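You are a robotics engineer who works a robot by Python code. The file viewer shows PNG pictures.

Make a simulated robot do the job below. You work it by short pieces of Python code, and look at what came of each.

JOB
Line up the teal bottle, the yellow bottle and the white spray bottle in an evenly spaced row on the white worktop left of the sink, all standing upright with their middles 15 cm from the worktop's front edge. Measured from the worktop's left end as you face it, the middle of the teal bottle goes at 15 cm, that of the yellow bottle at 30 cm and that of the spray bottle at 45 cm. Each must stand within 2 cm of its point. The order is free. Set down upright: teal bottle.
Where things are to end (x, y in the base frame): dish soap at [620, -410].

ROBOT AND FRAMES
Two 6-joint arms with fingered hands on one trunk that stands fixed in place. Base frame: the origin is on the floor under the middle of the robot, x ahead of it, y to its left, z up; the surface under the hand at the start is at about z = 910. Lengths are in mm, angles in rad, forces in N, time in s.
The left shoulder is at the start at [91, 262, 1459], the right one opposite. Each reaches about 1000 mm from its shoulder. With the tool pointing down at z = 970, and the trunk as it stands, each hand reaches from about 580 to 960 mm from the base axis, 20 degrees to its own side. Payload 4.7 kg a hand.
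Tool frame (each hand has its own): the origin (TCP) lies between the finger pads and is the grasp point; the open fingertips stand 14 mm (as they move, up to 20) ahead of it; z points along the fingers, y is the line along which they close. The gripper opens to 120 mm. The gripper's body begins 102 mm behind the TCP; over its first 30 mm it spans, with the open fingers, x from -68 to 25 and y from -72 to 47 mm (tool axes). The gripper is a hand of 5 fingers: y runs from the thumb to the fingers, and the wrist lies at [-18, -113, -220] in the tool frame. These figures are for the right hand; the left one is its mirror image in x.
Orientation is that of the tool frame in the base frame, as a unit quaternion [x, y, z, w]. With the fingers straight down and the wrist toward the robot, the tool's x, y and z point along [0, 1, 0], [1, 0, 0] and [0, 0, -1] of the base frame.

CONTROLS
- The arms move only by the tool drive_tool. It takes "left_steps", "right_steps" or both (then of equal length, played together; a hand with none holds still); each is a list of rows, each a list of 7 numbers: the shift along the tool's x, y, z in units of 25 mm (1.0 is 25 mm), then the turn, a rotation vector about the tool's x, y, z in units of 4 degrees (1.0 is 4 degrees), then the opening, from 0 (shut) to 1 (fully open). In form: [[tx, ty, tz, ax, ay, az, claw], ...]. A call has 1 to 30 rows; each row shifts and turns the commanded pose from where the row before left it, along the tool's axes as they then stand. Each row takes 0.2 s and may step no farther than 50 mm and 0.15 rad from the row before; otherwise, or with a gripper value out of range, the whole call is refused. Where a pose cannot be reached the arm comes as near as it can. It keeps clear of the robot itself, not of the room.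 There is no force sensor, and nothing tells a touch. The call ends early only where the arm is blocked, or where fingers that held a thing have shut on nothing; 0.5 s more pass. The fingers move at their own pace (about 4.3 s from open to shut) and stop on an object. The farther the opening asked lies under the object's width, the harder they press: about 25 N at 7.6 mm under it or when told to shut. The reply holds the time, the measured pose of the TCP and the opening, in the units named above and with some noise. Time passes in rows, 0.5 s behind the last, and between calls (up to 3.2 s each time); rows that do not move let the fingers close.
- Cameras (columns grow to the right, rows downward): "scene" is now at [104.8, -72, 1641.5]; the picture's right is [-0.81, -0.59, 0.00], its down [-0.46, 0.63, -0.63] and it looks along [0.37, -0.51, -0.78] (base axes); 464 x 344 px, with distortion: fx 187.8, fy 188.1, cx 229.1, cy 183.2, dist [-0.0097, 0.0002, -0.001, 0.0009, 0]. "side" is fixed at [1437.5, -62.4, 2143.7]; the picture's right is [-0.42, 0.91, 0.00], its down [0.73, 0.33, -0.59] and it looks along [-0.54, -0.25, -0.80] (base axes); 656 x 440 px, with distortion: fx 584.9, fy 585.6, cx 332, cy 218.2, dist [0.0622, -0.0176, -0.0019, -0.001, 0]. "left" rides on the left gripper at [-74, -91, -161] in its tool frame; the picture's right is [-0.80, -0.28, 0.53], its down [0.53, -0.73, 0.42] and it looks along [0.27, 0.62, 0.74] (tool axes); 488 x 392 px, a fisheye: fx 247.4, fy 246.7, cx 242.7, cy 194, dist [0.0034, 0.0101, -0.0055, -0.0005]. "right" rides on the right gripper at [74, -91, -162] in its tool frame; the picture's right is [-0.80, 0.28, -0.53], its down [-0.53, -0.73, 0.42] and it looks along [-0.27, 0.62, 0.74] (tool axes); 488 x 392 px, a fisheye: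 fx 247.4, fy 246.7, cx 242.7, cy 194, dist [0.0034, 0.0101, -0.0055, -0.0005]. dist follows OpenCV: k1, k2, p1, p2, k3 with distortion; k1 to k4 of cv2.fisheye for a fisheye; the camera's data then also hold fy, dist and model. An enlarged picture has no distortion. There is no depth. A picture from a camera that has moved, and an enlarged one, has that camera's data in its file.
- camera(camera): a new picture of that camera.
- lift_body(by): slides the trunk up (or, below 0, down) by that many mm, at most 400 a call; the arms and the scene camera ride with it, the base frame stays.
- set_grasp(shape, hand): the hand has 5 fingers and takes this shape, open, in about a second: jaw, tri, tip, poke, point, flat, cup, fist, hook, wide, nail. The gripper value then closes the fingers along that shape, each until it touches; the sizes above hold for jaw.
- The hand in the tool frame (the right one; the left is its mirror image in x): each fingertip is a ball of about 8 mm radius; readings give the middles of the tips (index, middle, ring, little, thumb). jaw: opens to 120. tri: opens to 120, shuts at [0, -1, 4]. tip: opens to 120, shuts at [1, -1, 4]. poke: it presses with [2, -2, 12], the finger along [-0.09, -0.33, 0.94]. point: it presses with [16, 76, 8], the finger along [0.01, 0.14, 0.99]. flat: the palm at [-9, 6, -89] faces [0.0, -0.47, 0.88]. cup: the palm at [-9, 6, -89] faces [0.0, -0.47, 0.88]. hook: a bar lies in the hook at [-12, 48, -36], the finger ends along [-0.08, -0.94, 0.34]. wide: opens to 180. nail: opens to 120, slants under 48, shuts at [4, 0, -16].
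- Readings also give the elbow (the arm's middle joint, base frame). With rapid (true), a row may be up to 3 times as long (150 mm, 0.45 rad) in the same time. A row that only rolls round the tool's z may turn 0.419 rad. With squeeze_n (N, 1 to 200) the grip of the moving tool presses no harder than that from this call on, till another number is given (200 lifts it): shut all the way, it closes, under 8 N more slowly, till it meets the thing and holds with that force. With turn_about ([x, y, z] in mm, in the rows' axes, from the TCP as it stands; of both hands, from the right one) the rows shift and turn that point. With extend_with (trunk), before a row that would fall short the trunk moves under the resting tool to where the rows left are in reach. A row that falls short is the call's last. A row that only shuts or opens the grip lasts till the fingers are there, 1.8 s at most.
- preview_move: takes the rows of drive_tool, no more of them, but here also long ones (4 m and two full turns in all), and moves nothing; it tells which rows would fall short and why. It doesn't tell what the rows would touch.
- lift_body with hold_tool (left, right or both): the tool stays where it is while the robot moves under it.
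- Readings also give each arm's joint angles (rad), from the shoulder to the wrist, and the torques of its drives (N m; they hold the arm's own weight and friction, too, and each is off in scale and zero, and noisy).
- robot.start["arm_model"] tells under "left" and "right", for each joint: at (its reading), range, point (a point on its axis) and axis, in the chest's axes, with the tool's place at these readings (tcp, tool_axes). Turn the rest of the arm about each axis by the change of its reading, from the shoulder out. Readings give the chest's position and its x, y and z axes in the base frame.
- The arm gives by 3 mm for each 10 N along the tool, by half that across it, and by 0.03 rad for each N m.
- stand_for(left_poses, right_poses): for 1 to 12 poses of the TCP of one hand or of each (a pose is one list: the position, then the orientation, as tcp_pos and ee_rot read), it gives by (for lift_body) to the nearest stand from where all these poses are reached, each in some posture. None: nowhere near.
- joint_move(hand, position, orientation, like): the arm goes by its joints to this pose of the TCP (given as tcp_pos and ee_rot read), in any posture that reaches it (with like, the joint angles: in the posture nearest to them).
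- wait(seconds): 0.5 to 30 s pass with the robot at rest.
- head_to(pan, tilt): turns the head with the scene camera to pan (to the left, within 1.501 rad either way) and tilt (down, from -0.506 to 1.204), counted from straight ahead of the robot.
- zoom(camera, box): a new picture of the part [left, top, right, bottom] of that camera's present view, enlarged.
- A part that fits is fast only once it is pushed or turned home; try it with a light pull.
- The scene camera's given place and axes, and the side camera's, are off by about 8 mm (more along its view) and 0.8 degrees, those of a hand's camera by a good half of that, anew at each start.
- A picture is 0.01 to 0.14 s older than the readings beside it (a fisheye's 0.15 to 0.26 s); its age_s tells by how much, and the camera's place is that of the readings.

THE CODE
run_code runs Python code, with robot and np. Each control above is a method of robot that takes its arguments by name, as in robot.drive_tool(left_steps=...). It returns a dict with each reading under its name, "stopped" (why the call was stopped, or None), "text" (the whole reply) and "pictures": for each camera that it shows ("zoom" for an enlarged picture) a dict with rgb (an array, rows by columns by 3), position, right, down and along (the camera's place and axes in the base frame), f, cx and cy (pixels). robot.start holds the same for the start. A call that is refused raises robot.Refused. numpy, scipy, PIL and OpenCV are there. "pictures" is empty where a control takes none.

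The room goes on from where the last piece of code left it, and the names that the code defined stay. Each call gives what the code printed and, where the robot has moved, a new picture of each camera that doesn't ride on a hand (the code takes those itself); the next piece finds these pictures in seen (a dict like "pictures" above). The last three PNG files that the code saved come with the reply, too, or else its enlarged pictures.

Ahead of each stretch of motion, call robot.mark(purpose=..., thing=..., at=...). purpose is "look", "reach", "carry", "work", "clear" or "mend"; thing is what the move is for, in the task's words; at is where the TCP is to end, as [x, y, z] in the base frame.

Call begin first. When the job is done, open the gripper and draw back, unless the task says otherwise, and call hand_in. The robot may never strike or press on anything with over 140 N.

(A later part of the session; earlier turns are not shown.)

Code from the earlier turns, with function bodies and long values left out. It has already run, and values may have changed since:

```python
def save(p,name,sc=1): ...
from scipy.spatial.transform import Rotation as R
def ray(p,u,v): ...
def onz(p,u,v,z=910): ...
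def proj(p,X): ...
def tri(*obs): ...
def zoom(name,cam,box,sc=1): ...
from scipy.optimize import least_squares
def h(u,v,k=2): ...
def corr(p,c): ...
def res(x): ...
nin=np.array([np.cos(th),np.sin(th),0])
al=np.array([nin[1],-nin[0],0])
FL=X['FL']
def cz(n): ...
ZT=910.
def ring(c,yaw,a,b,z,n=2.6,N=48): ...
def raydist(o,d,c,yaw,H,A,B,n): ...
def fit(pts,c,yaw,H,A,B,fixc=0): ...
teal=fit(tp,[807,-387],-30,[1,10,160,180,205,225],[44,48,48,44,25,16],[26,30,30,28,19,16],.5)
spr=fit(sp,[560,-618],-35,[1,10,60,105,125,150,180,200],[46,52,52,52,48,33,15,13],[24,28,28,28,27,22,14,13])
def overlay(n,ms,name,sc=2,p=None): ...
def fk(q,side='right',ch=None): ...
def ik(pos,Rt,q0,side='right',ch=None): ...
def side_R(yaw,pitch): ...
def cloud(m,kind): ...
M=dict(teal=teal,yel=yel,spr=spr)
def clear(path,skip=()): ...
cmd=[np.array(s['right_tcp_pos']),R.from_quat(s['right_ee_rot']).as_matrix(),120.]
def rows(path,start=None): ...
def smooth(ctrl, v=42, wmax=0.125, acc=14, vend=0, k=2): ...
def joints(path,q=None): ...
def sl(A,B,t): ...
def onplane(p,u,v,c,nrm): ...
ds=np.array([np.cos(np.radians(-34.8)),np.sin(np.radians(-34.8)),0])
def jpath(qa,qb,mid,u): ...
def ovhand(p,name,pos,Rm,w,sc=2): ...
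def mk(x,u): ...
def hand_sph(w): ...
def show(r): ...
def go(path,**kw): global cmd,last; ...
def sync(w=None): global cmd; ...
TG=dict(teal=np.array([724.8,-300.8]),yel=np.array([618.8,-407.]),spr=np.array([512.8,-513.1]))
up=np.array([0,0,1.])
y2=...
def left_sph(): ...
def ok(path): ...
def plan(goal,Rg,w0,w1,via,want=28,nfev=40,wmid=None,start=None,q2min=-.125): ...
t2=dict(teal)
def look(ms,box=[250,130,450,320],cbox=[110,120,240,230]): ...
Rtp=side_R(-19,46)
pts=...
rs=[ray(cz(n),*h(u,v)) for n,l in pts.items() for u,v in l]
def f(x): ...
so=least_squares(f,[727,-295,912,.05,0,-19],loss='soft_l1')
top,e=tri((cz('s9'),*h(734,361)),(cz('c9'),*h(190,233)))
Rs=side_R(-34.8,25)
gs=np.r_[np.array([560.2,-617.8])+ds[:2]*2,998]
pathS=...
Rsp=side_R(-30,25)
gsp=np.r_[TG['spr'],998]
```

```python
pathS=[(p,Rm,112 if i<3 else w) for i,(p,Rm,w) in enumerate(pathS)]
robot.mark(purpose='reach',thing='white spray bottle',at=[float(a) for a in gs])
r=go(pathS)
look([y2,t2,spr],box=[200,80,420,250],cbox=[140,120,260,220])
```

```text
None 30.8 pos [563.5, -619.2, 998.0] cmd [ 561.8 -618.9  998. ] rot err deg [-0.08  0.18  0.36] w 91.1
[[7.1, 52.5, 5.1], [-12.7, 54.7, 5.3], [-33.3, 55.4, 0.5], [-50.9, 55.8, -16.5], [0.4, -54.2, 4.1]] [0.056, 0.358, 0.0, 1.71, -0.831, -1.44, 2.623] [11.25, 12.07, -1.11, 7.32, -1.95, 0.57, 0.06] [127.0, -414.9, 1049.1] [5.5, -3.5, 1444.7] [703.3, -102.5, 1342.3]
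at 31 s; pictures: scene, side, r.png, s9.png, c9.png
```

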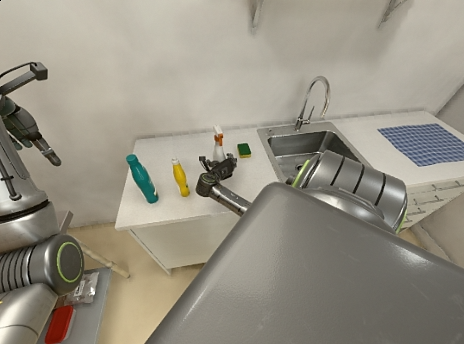

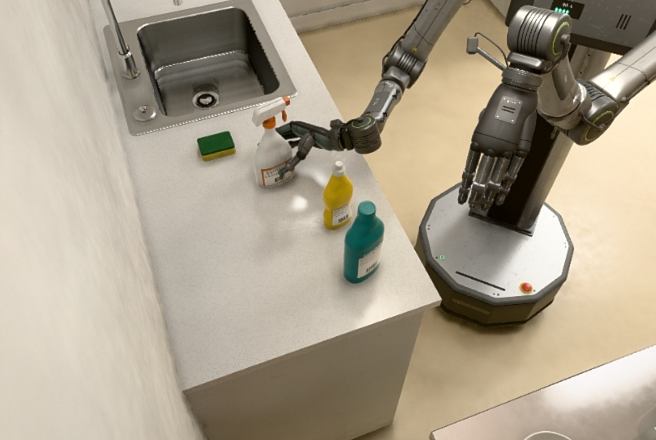

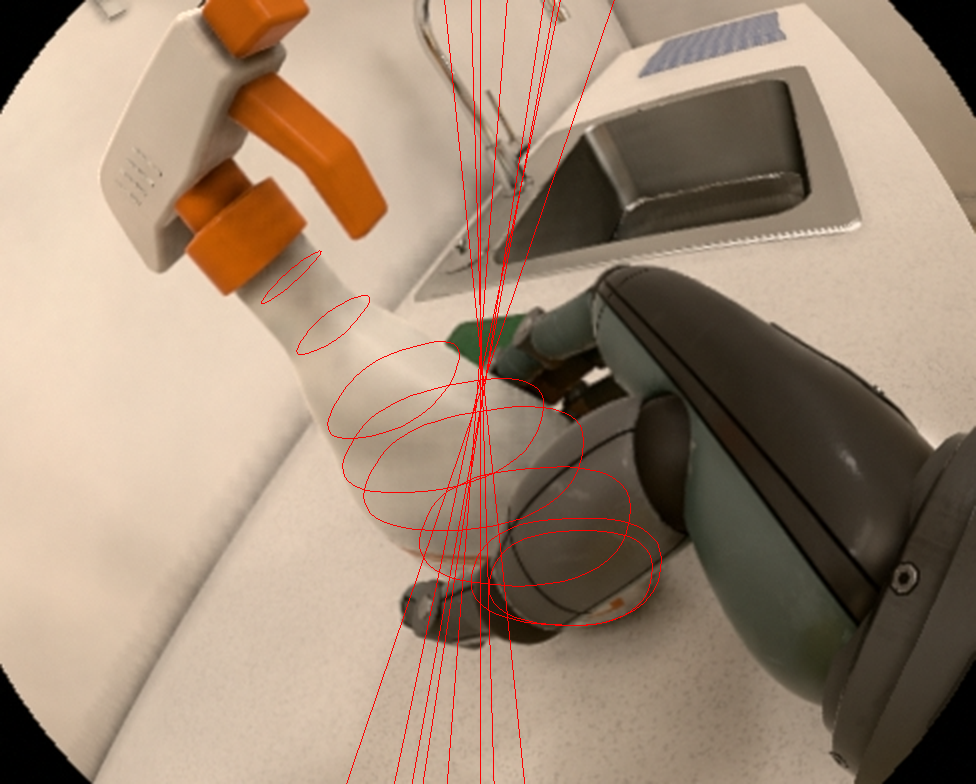

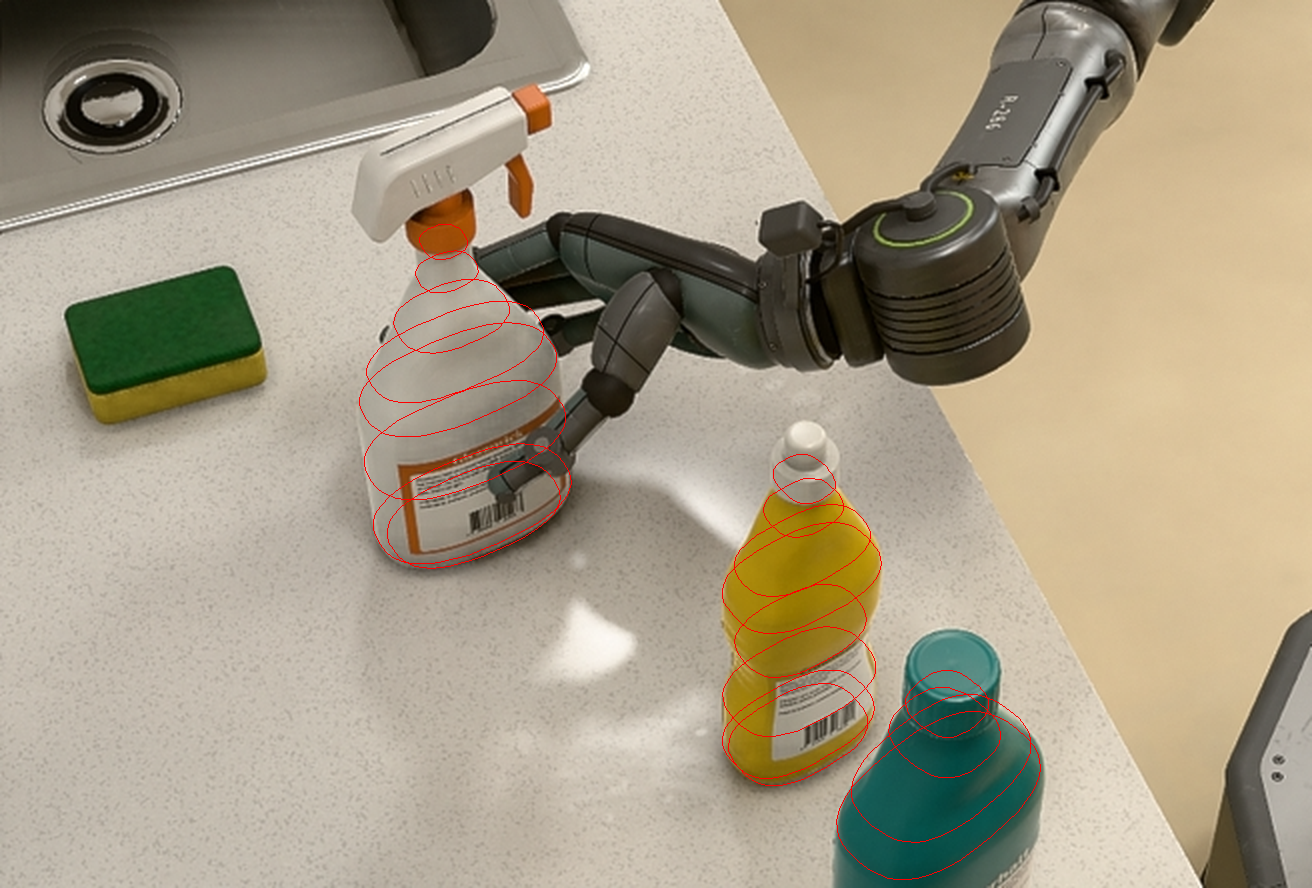

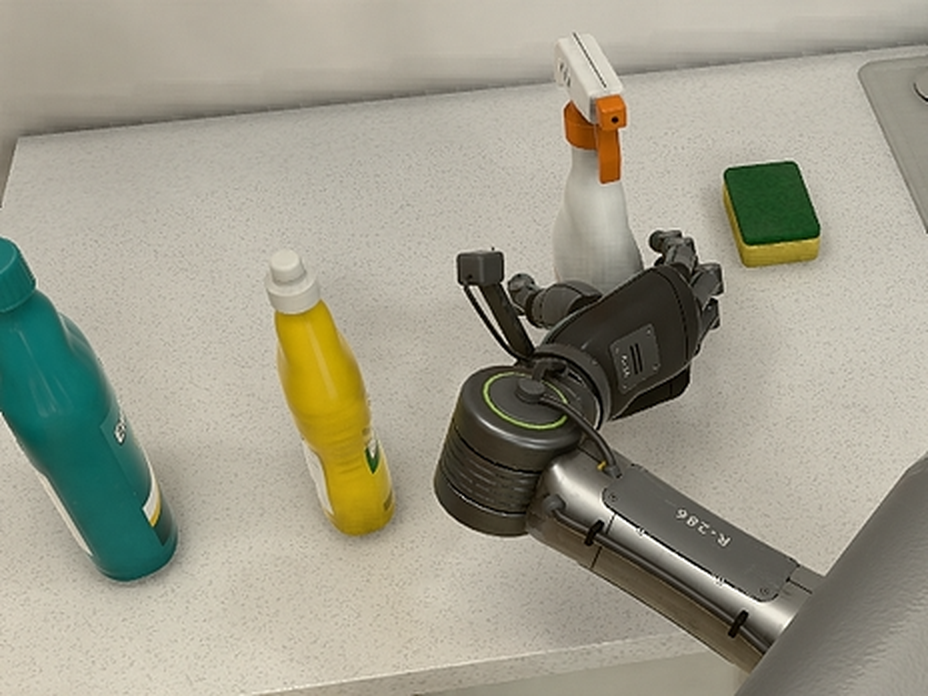

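```python
sync()
r=go([(cmd[0],cmd[1],0)]*3)
look([spr],box=[200,80,420,250],cbox=[140,120,260,220])
```

```text
None 33.4 pos [563.8, -619.6, 997.8] cmd [ 563.5 -619.2  998. ] rot err deg [-0.18  0.2   0.3 ] w 48.7
[[7.0, 33.8, 4.5], [-12.5, 35.6, 4.0], [-33.1, 35.3, -0.3], [-51.0, 33.1, -15.6], [0.5, -32.8, 3.2]] [0.056, 0.358, 0.0, 1.71, -0.833, -1.438, 2.621] [10.07, 11.69, -1.12, 7.86, -2.04, 0.37, 0.13] [126.8, -414.0, 1047.1] [5.5, -3.8, 1444.7] [703.3, -102.6, 1342.4]
at 33 s; pictures: scene, side, r.png, s9.png, c9.png
```

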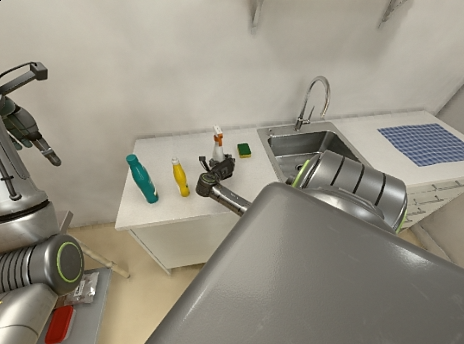

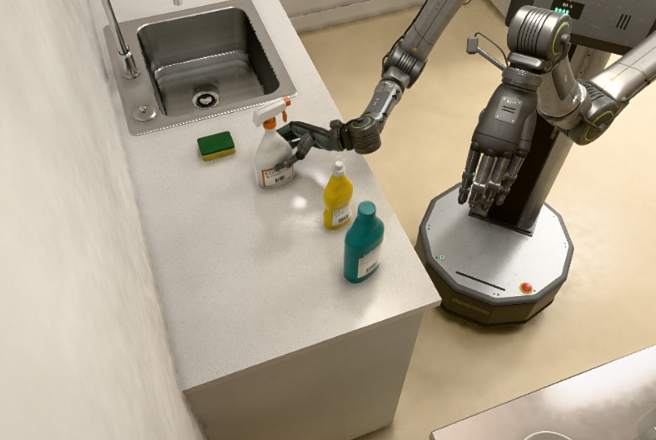

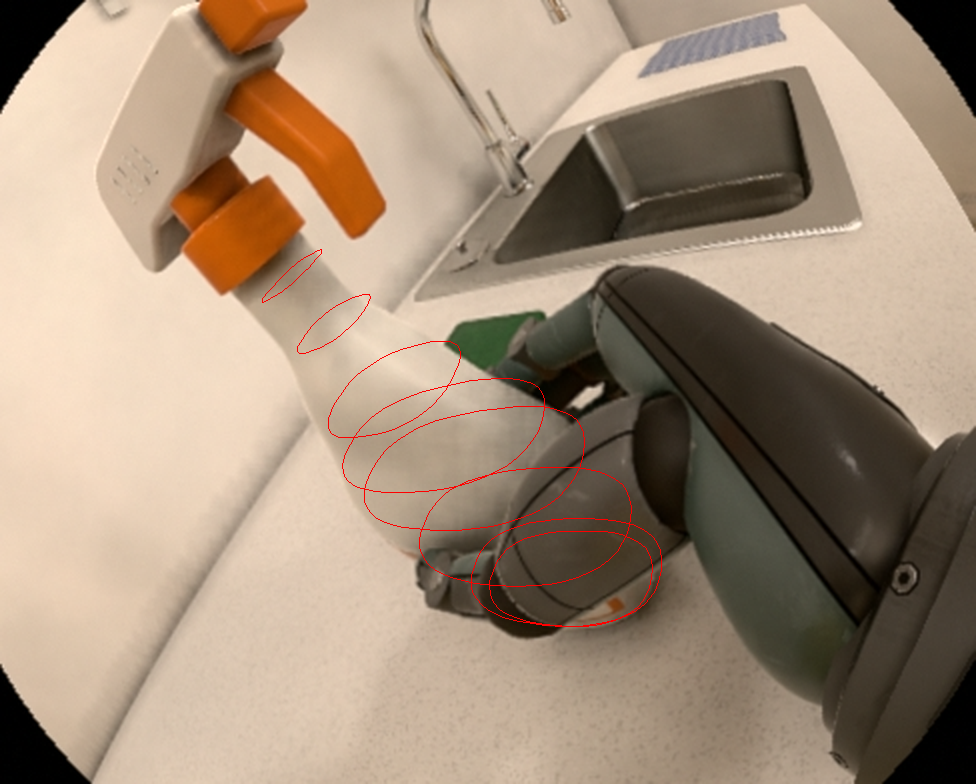

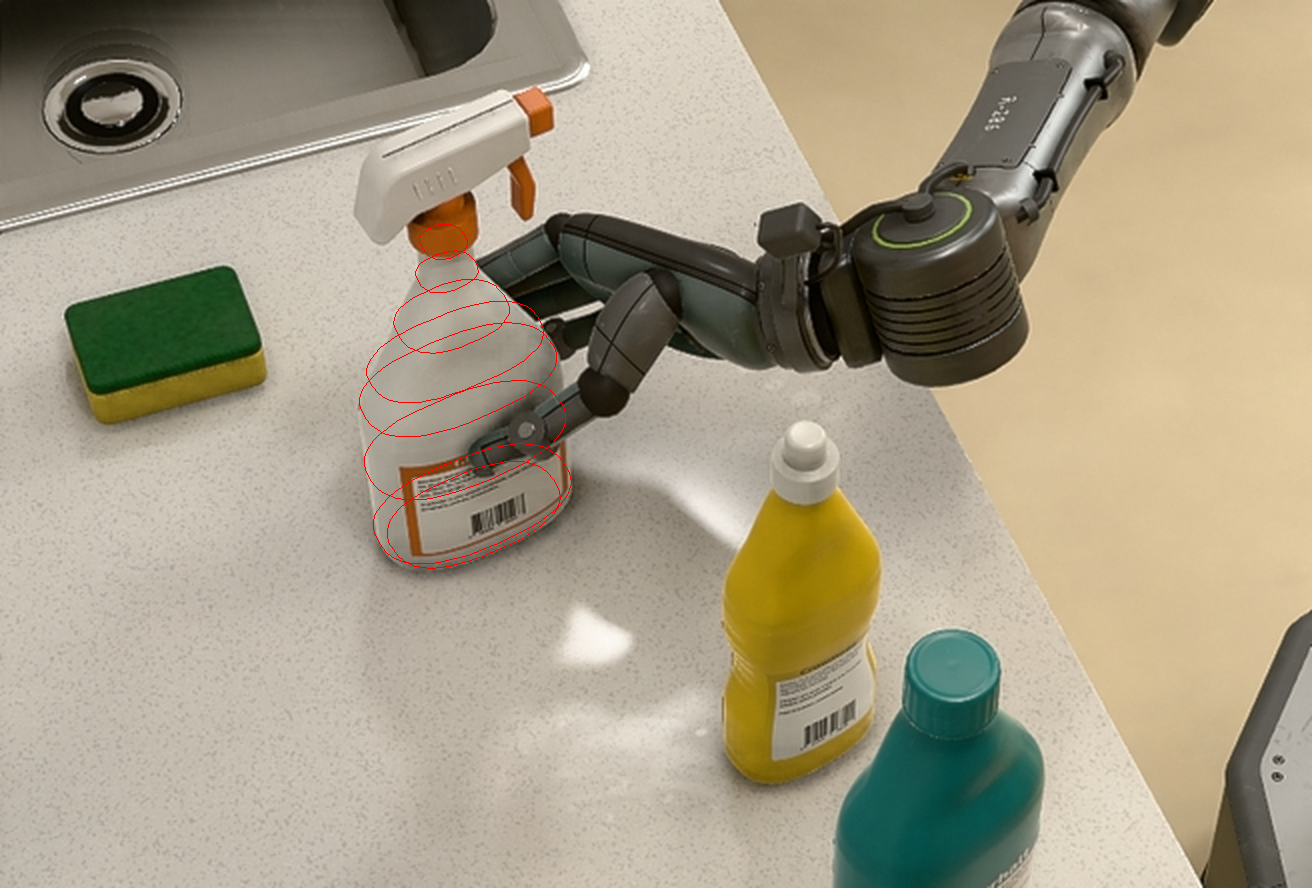

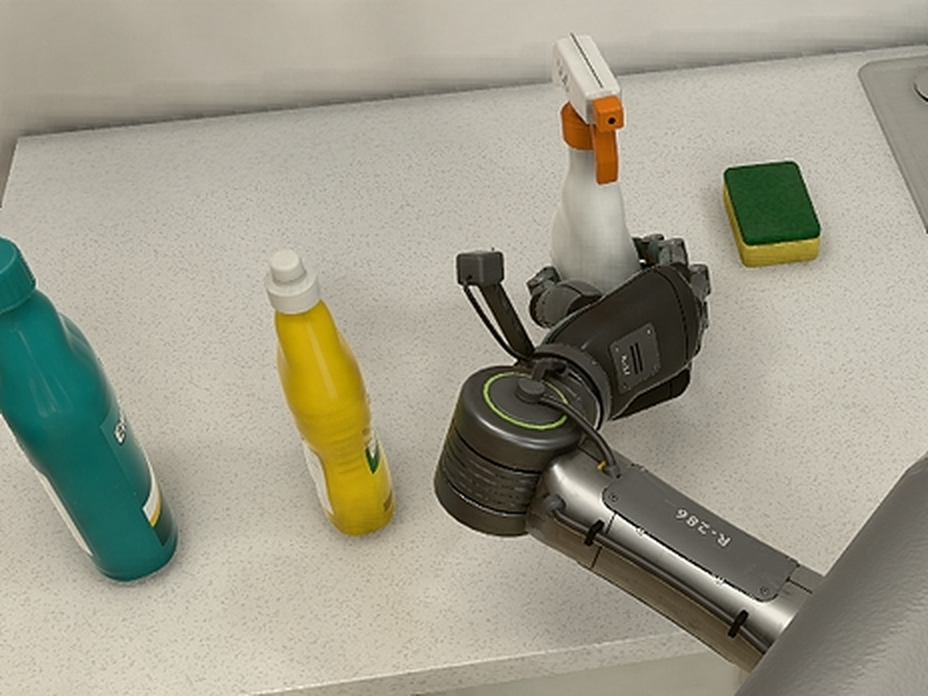

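```python
sync();zg=cmd[0][2]
Rsp=side_R(-31,25)
end=np.r_[TG['spr']+[3,-3],zg+13]
path=smooth([tuple(cmd),(cmd[0]+up*28,cmd[1],0),(end+up*15,Rsp,0),(end,Rsp,0)],v=24,acc=7)
clear([(p,Rm,52) for p,Rm,w in path],skip=['spr']);o=ok(path+[(end-up*15,Rsp,0)]);print(o)
if o[0]:
    robot.mark(purpose='carry',thing='white spray bottle',at=[float(a) for a in end-up*13])
    r=go(path);s2=dict(spr);s2['c']=TG['spr'];s2['yaw']=-31
    look([s2],box=[200,80,420,250],cbox=[140,120,260,220])
```

```text
teal [194 195 199 204 211 218 222 223 222 221]
yel [75 80 85 90 98 90 86 82 81 82]
top [45 55 64 68 69 68 65 61 56 54]
(True, 'every row is in reach')
None 35.8 pos [515.9, -516.6, 1010.9] cmd [ 515.8 -516.1 1010.8] rot err deg [ 0.05  0.18 -0.1 ] w 48.5
[[6.8, 33.0, 3.7], [-12.5, 35.6, 4.0], [-33.1, 35.3, -0.3], [-51.0, 30.8, -14.0], [-0.9, -33.2, 3.1]] [-0.065, 0.106, 0.0, 1.955, -1.03, -1.401, 2.457] [10.75, 6.26, -1.12, 11.71, -3.65, 1.68, 0.37] [70.9, -316.7, 1020.2] [6.0, -3.7, 1444.6] [703.9, -103.0, 1342.1]
at 36 s; pictures: scene, side, r.png, s9.png, c9.png
```

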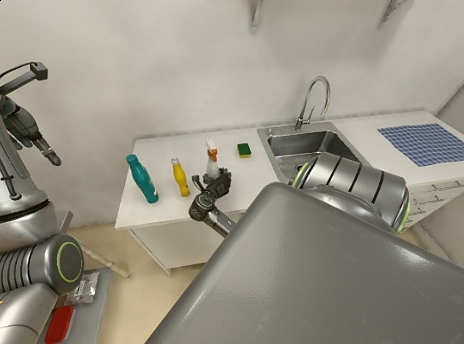

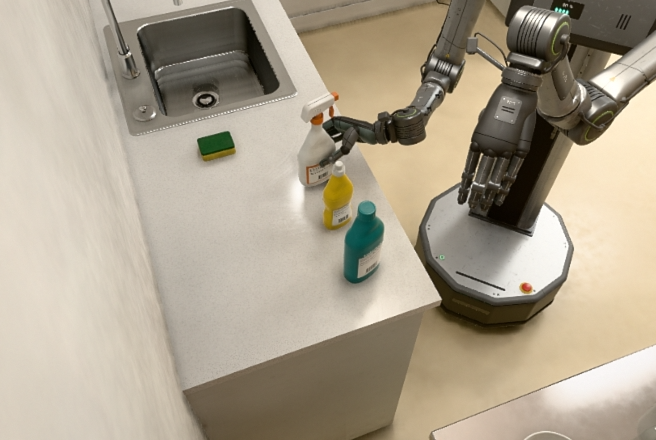

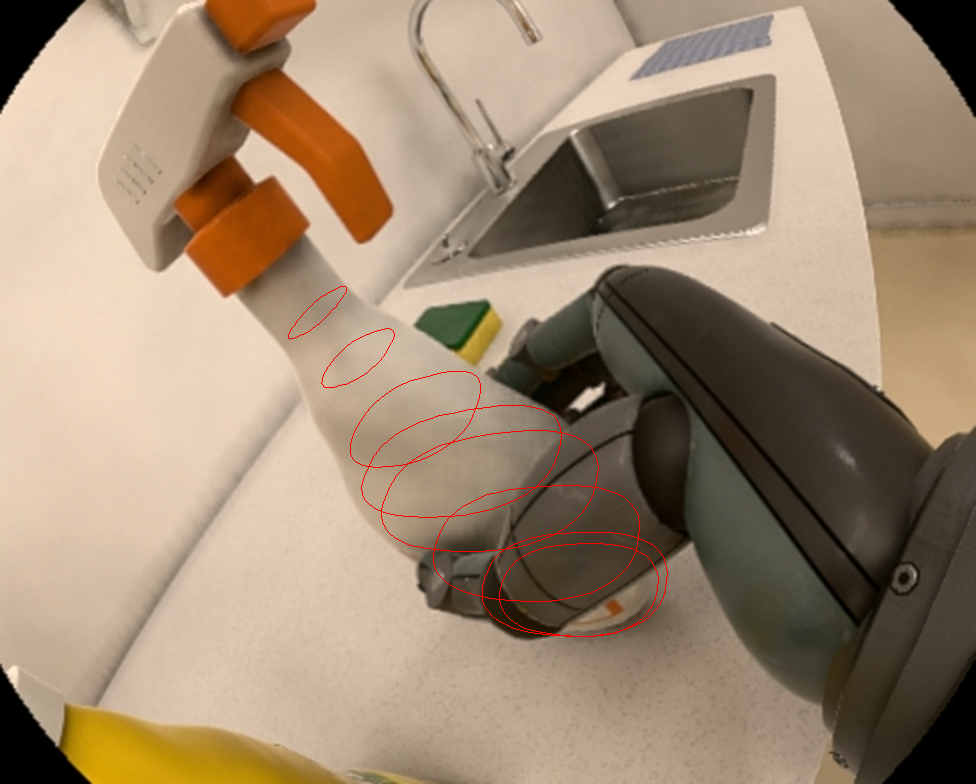

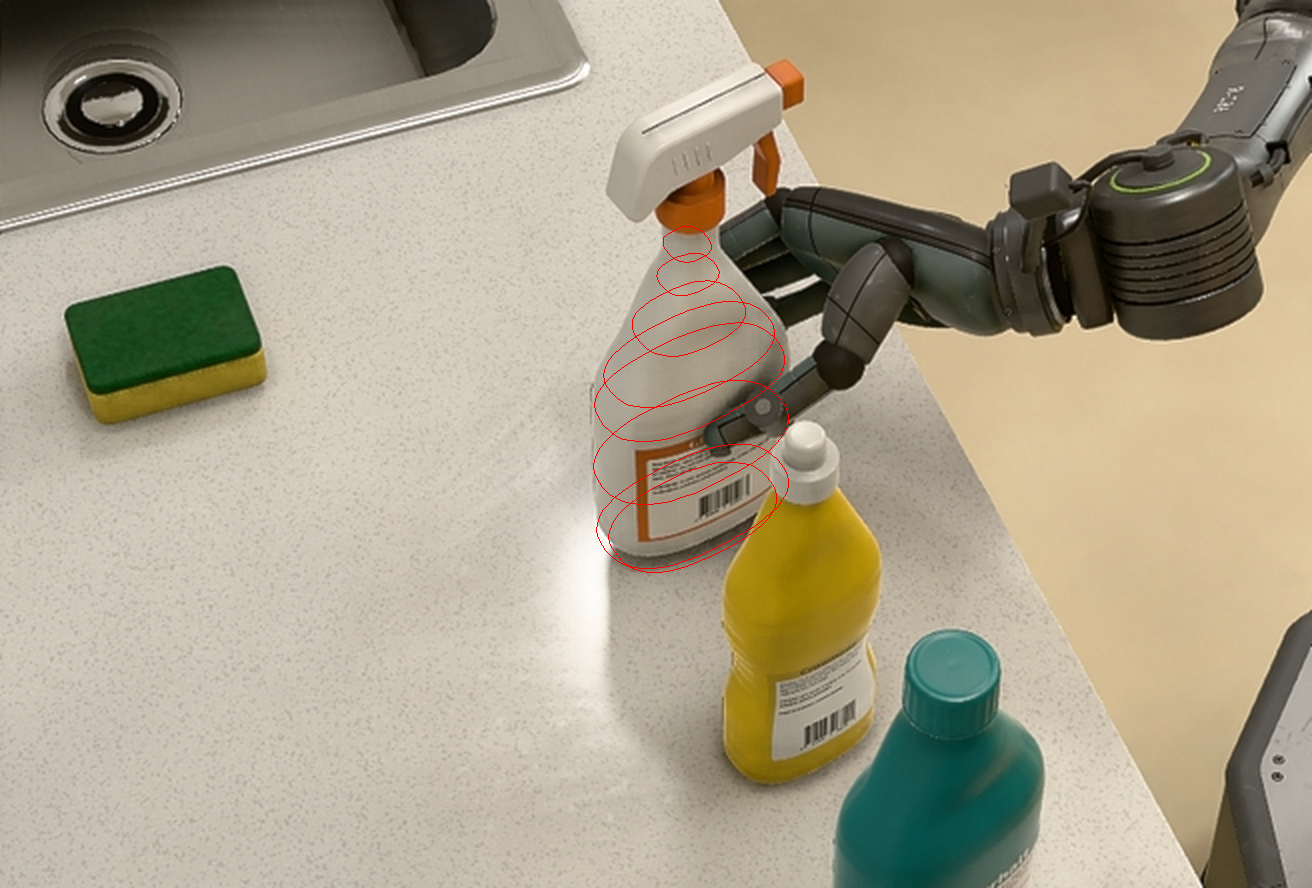

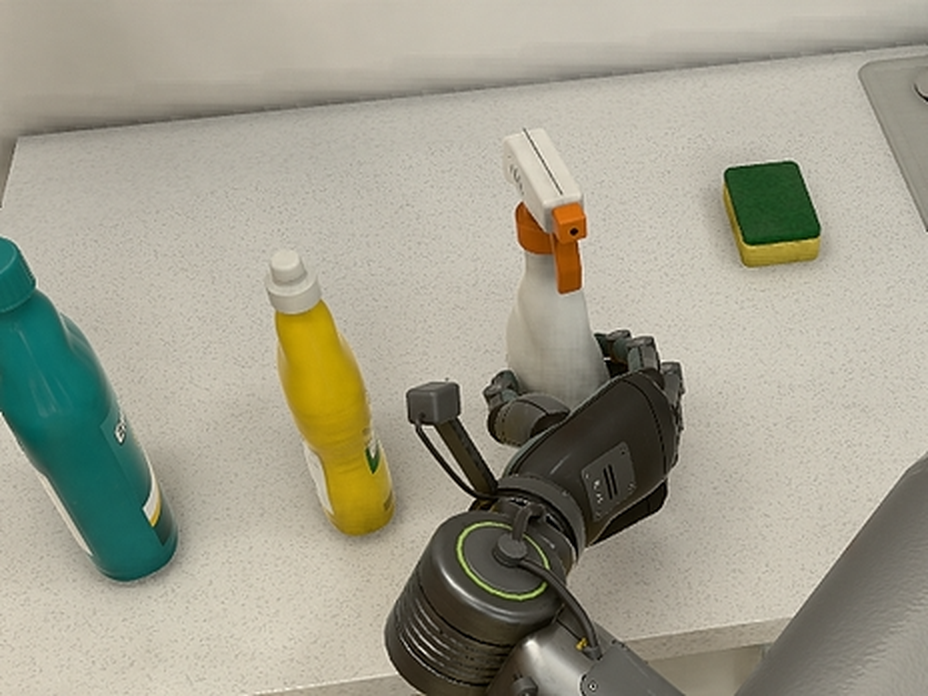

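```python
sync()
p0=cmd[0].copy();dz=p0[2]-zg+.6
r=go([(p0-up*dz*t,cmd[1],0) for t in(.35,.7,.9,1)])
robot.mark(purpose='clear',thing='white spray bottle',at=[float(a) for a in cmd[0]])
r=go([(cmd[0],cmd[1],92)])
look([s2],box=[200,80,420,250],cbox=[140,120,260,220])
sync();M['spr']=s2
back=cmd[0]-Rsp[:,2]*95;Re=side_R(-10,28);fin=np.array([350,-470,1075.])
pathE=smooth([tuple(cmd),(back,Rsp,115),(fin,Re,120)],v=30,acc=8)
joints(pathE);clear(pathE);print(ok(pathE))
```

```text
None 36.8 pos [516.4, -517.5, 999.0] cmd [ 515.9 -516.6  997.2] rot err deg [ 0.05  0.18 -0.1 ] w 48.5
[[6.8, 33.0, 3.7], [-12.5, 35.6, 4.0], [-33.1, 35.3, -0.3], [-51.0, 30.8, -14.0], [-0.4, -32.6, 2.9]] [-0.073, 0.105, 0.0, 1.92, -1.038, -1.377, 2.494] [8.49, 5.91, -1.16, 10.21, -2.67, 1.02, 0.25] [71.1, -311.3, 1020.5] [5.7, -3.3, 1444.7] [703.6, -102.6, 1342.3]
None 38.7 pos [515.5, -516.1, 997.1] cmd [ 515.9 -516.6  997.2] rot err deg [ 0.16  0.21 -0.02] w 90.4
[[6.8, 54.4, 4.8], [-13.2, 54.6, 4.6], [-32.7, 55.8, -0.1], [-49.1, 52.0, -14.9], [-0.3, -56.5, 2.9]] [-0.072, 0.103, 0.0, 1.916, -1.038, -1.377, 2.496] [7.56, 4.95, -1.06, 8.12, -1.97, 0.7, 0.06] [69.6, -313.1, 1021.8] [5.6, -2.6, 1445.3] [703.3, -102.6, 1342.3]
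[ 512. -514.  999.] 93 [-0.07  0.11  0.    1.91 -1.03 -1.37  2.5 ] 0.0 [  70. -312. 1020.] [ 393. -310. 1076.]
[ 504. -509. 1003.] 96 [-0.09  0.09  0.    1.95 -1.04 -1.37  2.48] 0.0 [  62. -305. 1019.] [ 384. -306. 1081.]
[ 489. -502. 1011.] 99 [-0.13  0.07  0.    2.   -1.05 -1.36  2.45] 0.0 [  48. -295. 1019.] [ 368. -299. 1088.]
[ 469. -493. 1022.] 104 [-0.18  0.04  0.    2.08 -1.05 -1.34  2.39] 0.0 [  25. -283. 1020.] [ 343. -293. 1099.]
[ 445. -485. 1033.] 109 [-0.25  0.02  0.    2.18 -1.03 -1.3   2.33] 0.0 [  -4. -272. 1024.] [ 311. -291. 1112.]
[ 421. -478. 1044.] 113 [-0.32  0.01  0.    2.27 -0.98 -1.25  2.27] 0.0 [ -35. -266. 1030.] [ 277. -292. 1125.]
[ 400. -474. 1054.] 116 [-0.39  0.02  0.    2.35 -0.92 -1.21  2.22] 0.0 [ -65. -269. 1038.] [ 246. -297. 1136.]
[ 382. -472. 1061.] 118 [-0.45  0.05  0.    2.41 -0.85 -1.18  2.18] 0.0 [ -92. -277. 1048.] [ 220. -304. 1145.]
[ 369. -471. 1067.] 119 [-0.51  0.08  0.    2.45 -0.79 -1.16  2.17] 0.0 [-114. -289. 1058.] [ 199. -311. 1153.]
[ 359. -470. 1071.] 119 [-0.54  0.11  0.    2.48 -0.75 -1.14  2.16] 0.0 [-131. -300. 1066.] [ 183. -317. 1158.]
[ 352. -470. 1074.] 120 [-0.57  0.14  0.    2.5  -0.72 -1.13  2.16] 0.0 [-142. -308. 1073.] [ 174. -321. 1161.]
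[ 350. -470. 1075.] 120 [-0.58  0.15  0.    2.5  -0.71 -1.13  2.16] 0.0 [-146. -312. 1076.] [ 170. -323. 1163.]
teal [208 209 213 221 235 253 272 289 304 315 322 325]
yel [ 64  65  69  81 100 124 148 169 186 199 207 211]
spr [  7  12  17  25  40  60  81  99 110 116 119 120]
top [ 42  47  54  65  77  88  98 106 112 117 119 120]
(True, 'every row is in reach')
at 39 s; pictures: scene, side, r.png, s9.png, c9.png
```

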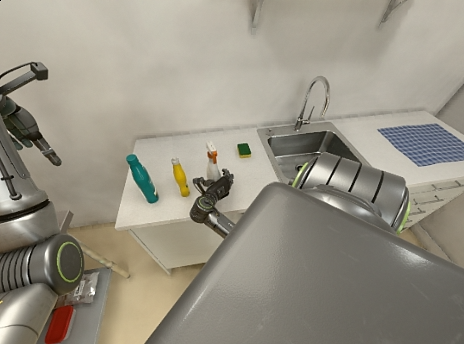

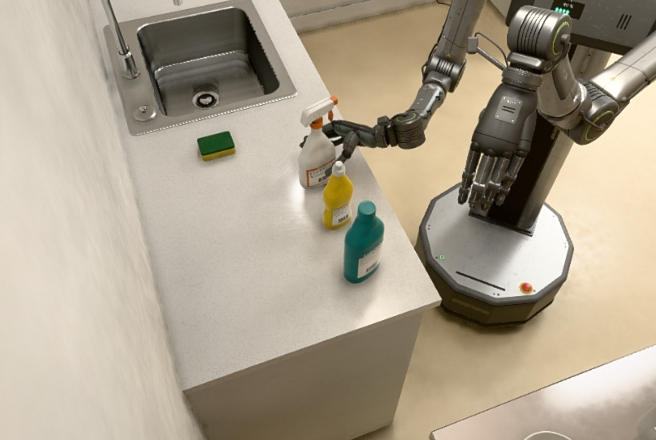

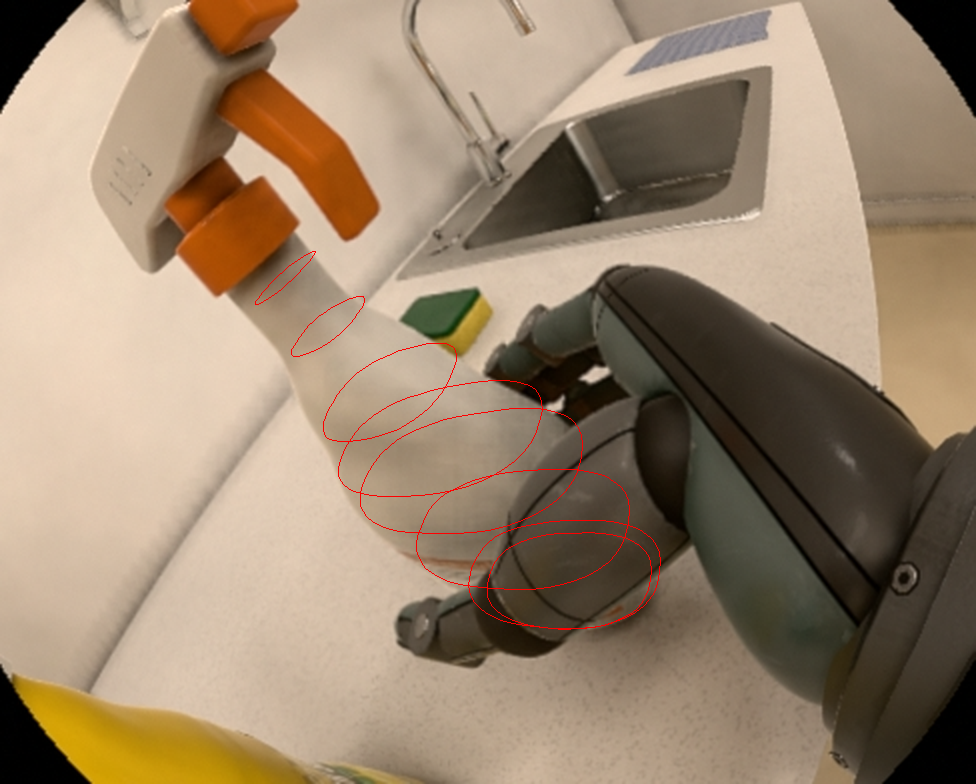

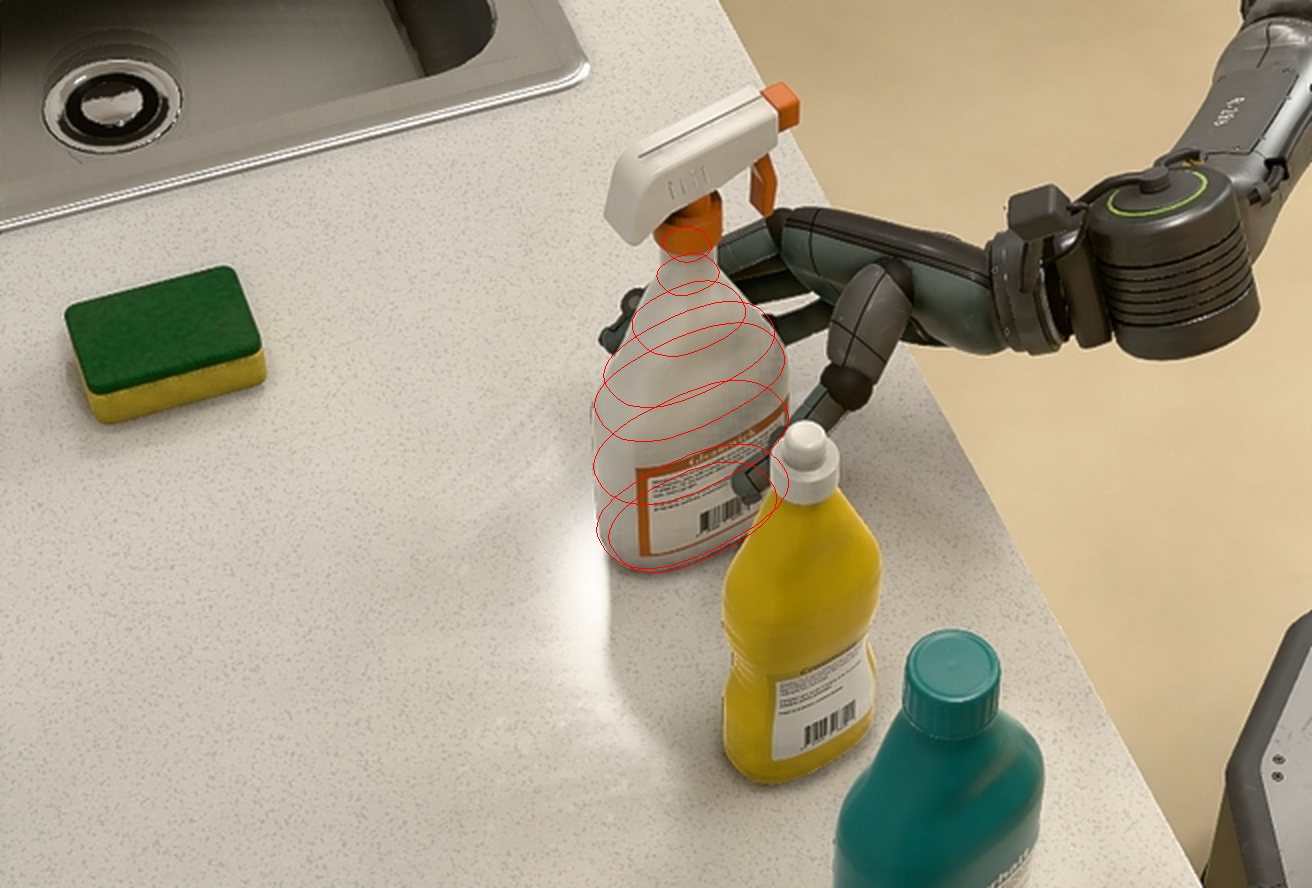

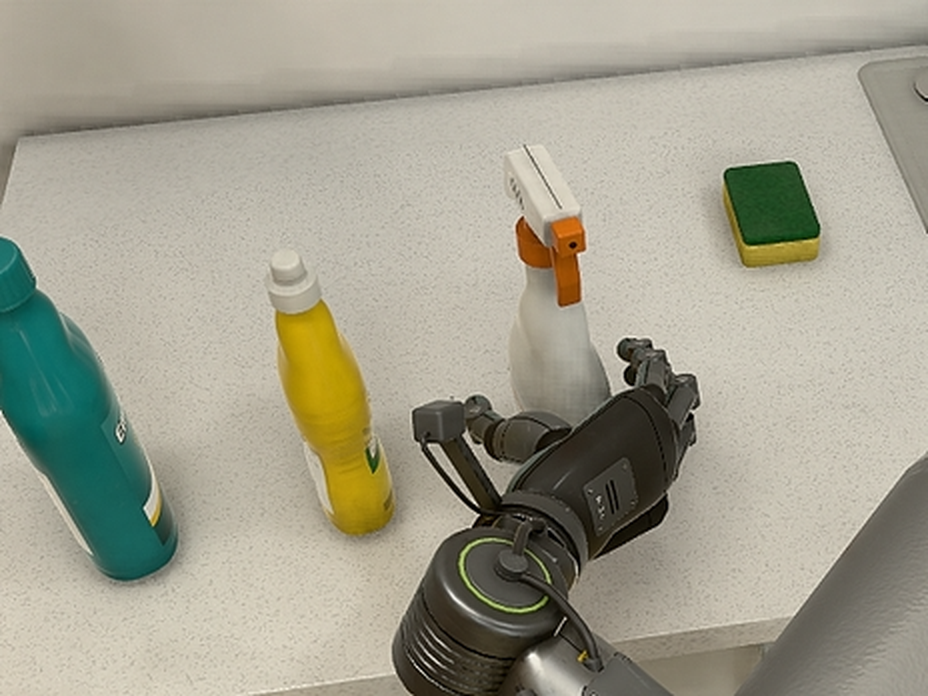

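```python
fin=np.array([352,-468,1058.]);Re=side_R(-12,26)
pathE=smooth([tuple(cmd),(back,Rsp,115),(fin,Re,120)],v=30,acc=8);o=ok(pathE);print(o);clear(pathE)
if o[0]:
    robot.mark(purpose='clear',thing='white spray bottle',at=[float(a) for a in fin])
    r=go(pathE)
    zoom('sf','side',[190,85,460,315],2);zoom('cf','scene',[108,125,258,235],2);save(robot.camera(camera='right')['pictures']['right'],'r.png',2)
```

```text
(True, 'every row is in reach')
teal [208 209 214 224 241 261 280 296 309 317 320]
yel [ 64  65  71  85 108 134 157 177 191 200 204]
spr [  8  12  18  28  46  68  88 105 115 121 123]
top [ 42  47  55  66  77  85  92  96  99 101 102]
None 41.5 pos [351.1, -470.6, 1057.9] cmd [ 352. -468. 1058.] rot err deg [0.15 0.18 0.31] w 115.6
[[6.8, 67.2, 4.2], [-12.2, 67.5, 4.2], [-33.3, 68.3, 0.7], [-50.5, 67.0, -21.6], [0.4, -68.9, 3.0]] [-0.597, 0.077, 0.0, 2.447, -0.792, -1.035, 2.22] [-5.21, 4.05, -1.01, 9.25, -1.46, 1.09, 0.06] [-148.6, -282.6, 1072.2] [3.1, -3.3, 1444.1] [703.4, -102.5, 1342.3]
at 41 s; pictures: scene, side, sf.png, cf.png, r.png
```

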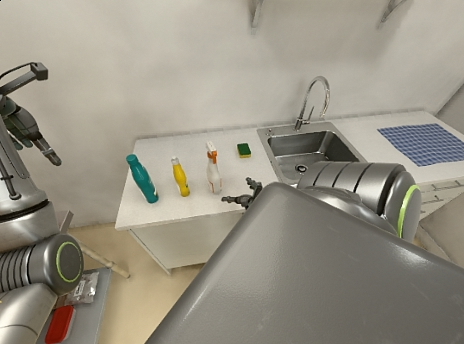

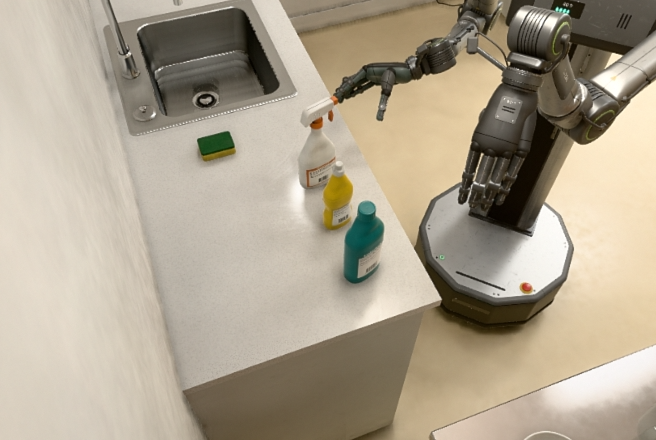

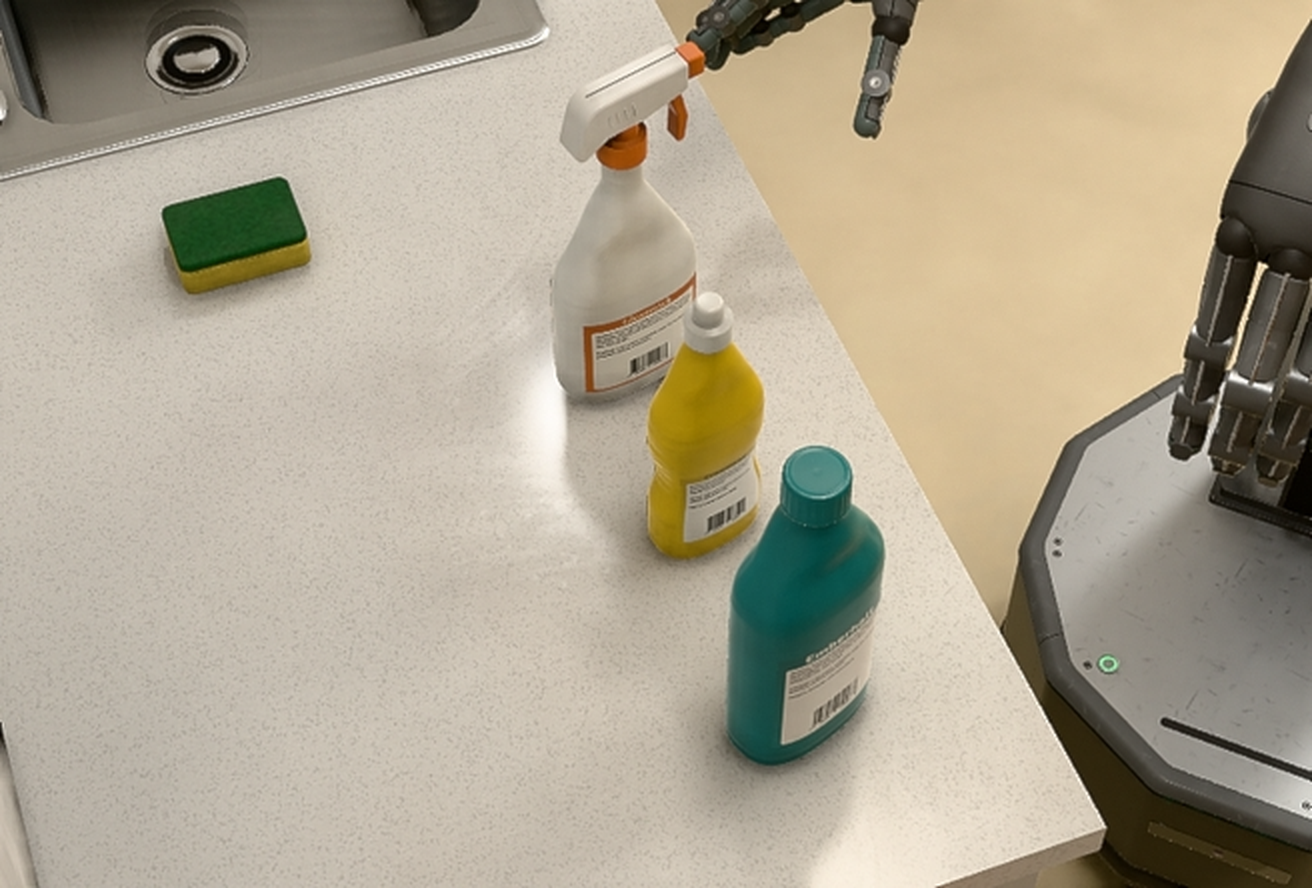

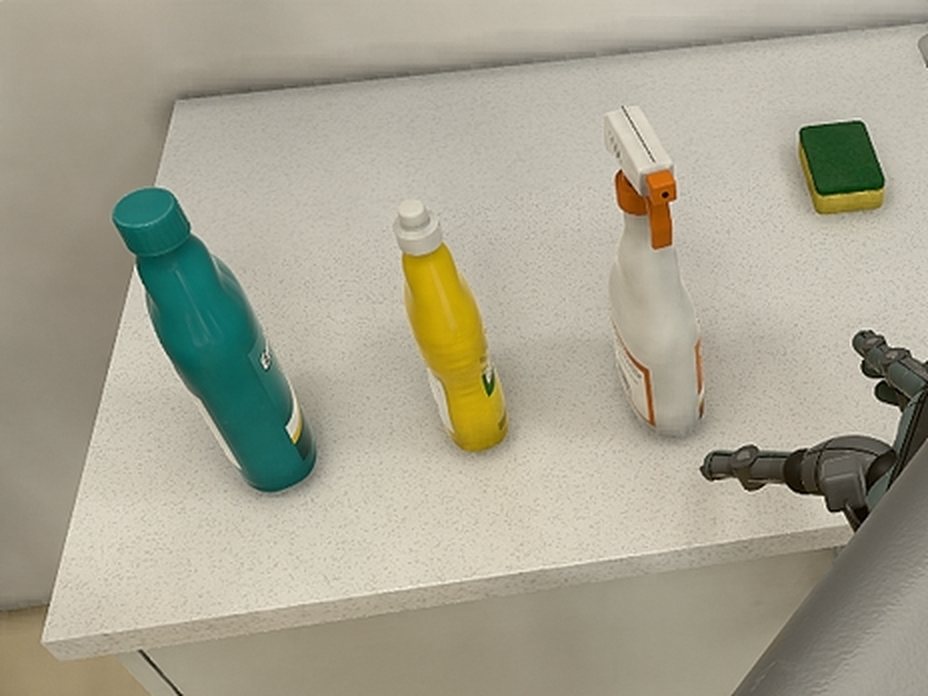

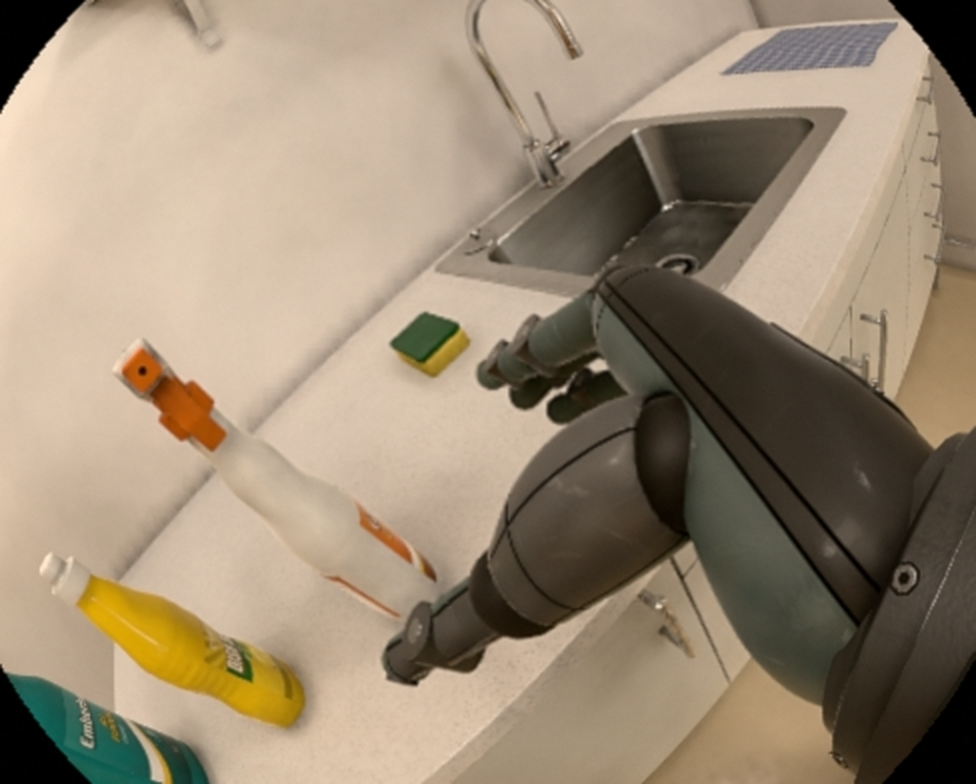

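```python
c0,e=tri((cz('sf'),*h(1105,827)),(cz('cf'),*h(42,642)));print('corner',c0,e)
for k,a,b in[('teal',(817,469),(144,207)),('yellow',(709,301),(411,207)),('spray',(622,146),(638,193))]:
    P,e=tri((cz('sf'),*h(*a)),(cz('cf'),*h(*b)));print(k,P.round(1),e,'from left end',round((P-c0)@al,1),'from front',round((P-c0)@nin,1))
```

```text
corner [724.094 -88.466 909.012] [0.2, 0.2]
teal [ 725.9 -293.2 1161.6] [0.6, 0.6] from left end 143.6 from front 145.9
yellow [ 617.3 -405.9 1134.6] [0.1, 0.1] from left end 300.1 from front 148.7
spray [ 513.1 -511.9 1123.9] [0.5, 0.5] from left end 448.7 from front 149.9
at 41 s; pictures: none, as the robot has not moved
```

Request:
hand_in()

```text
Handed in.
```

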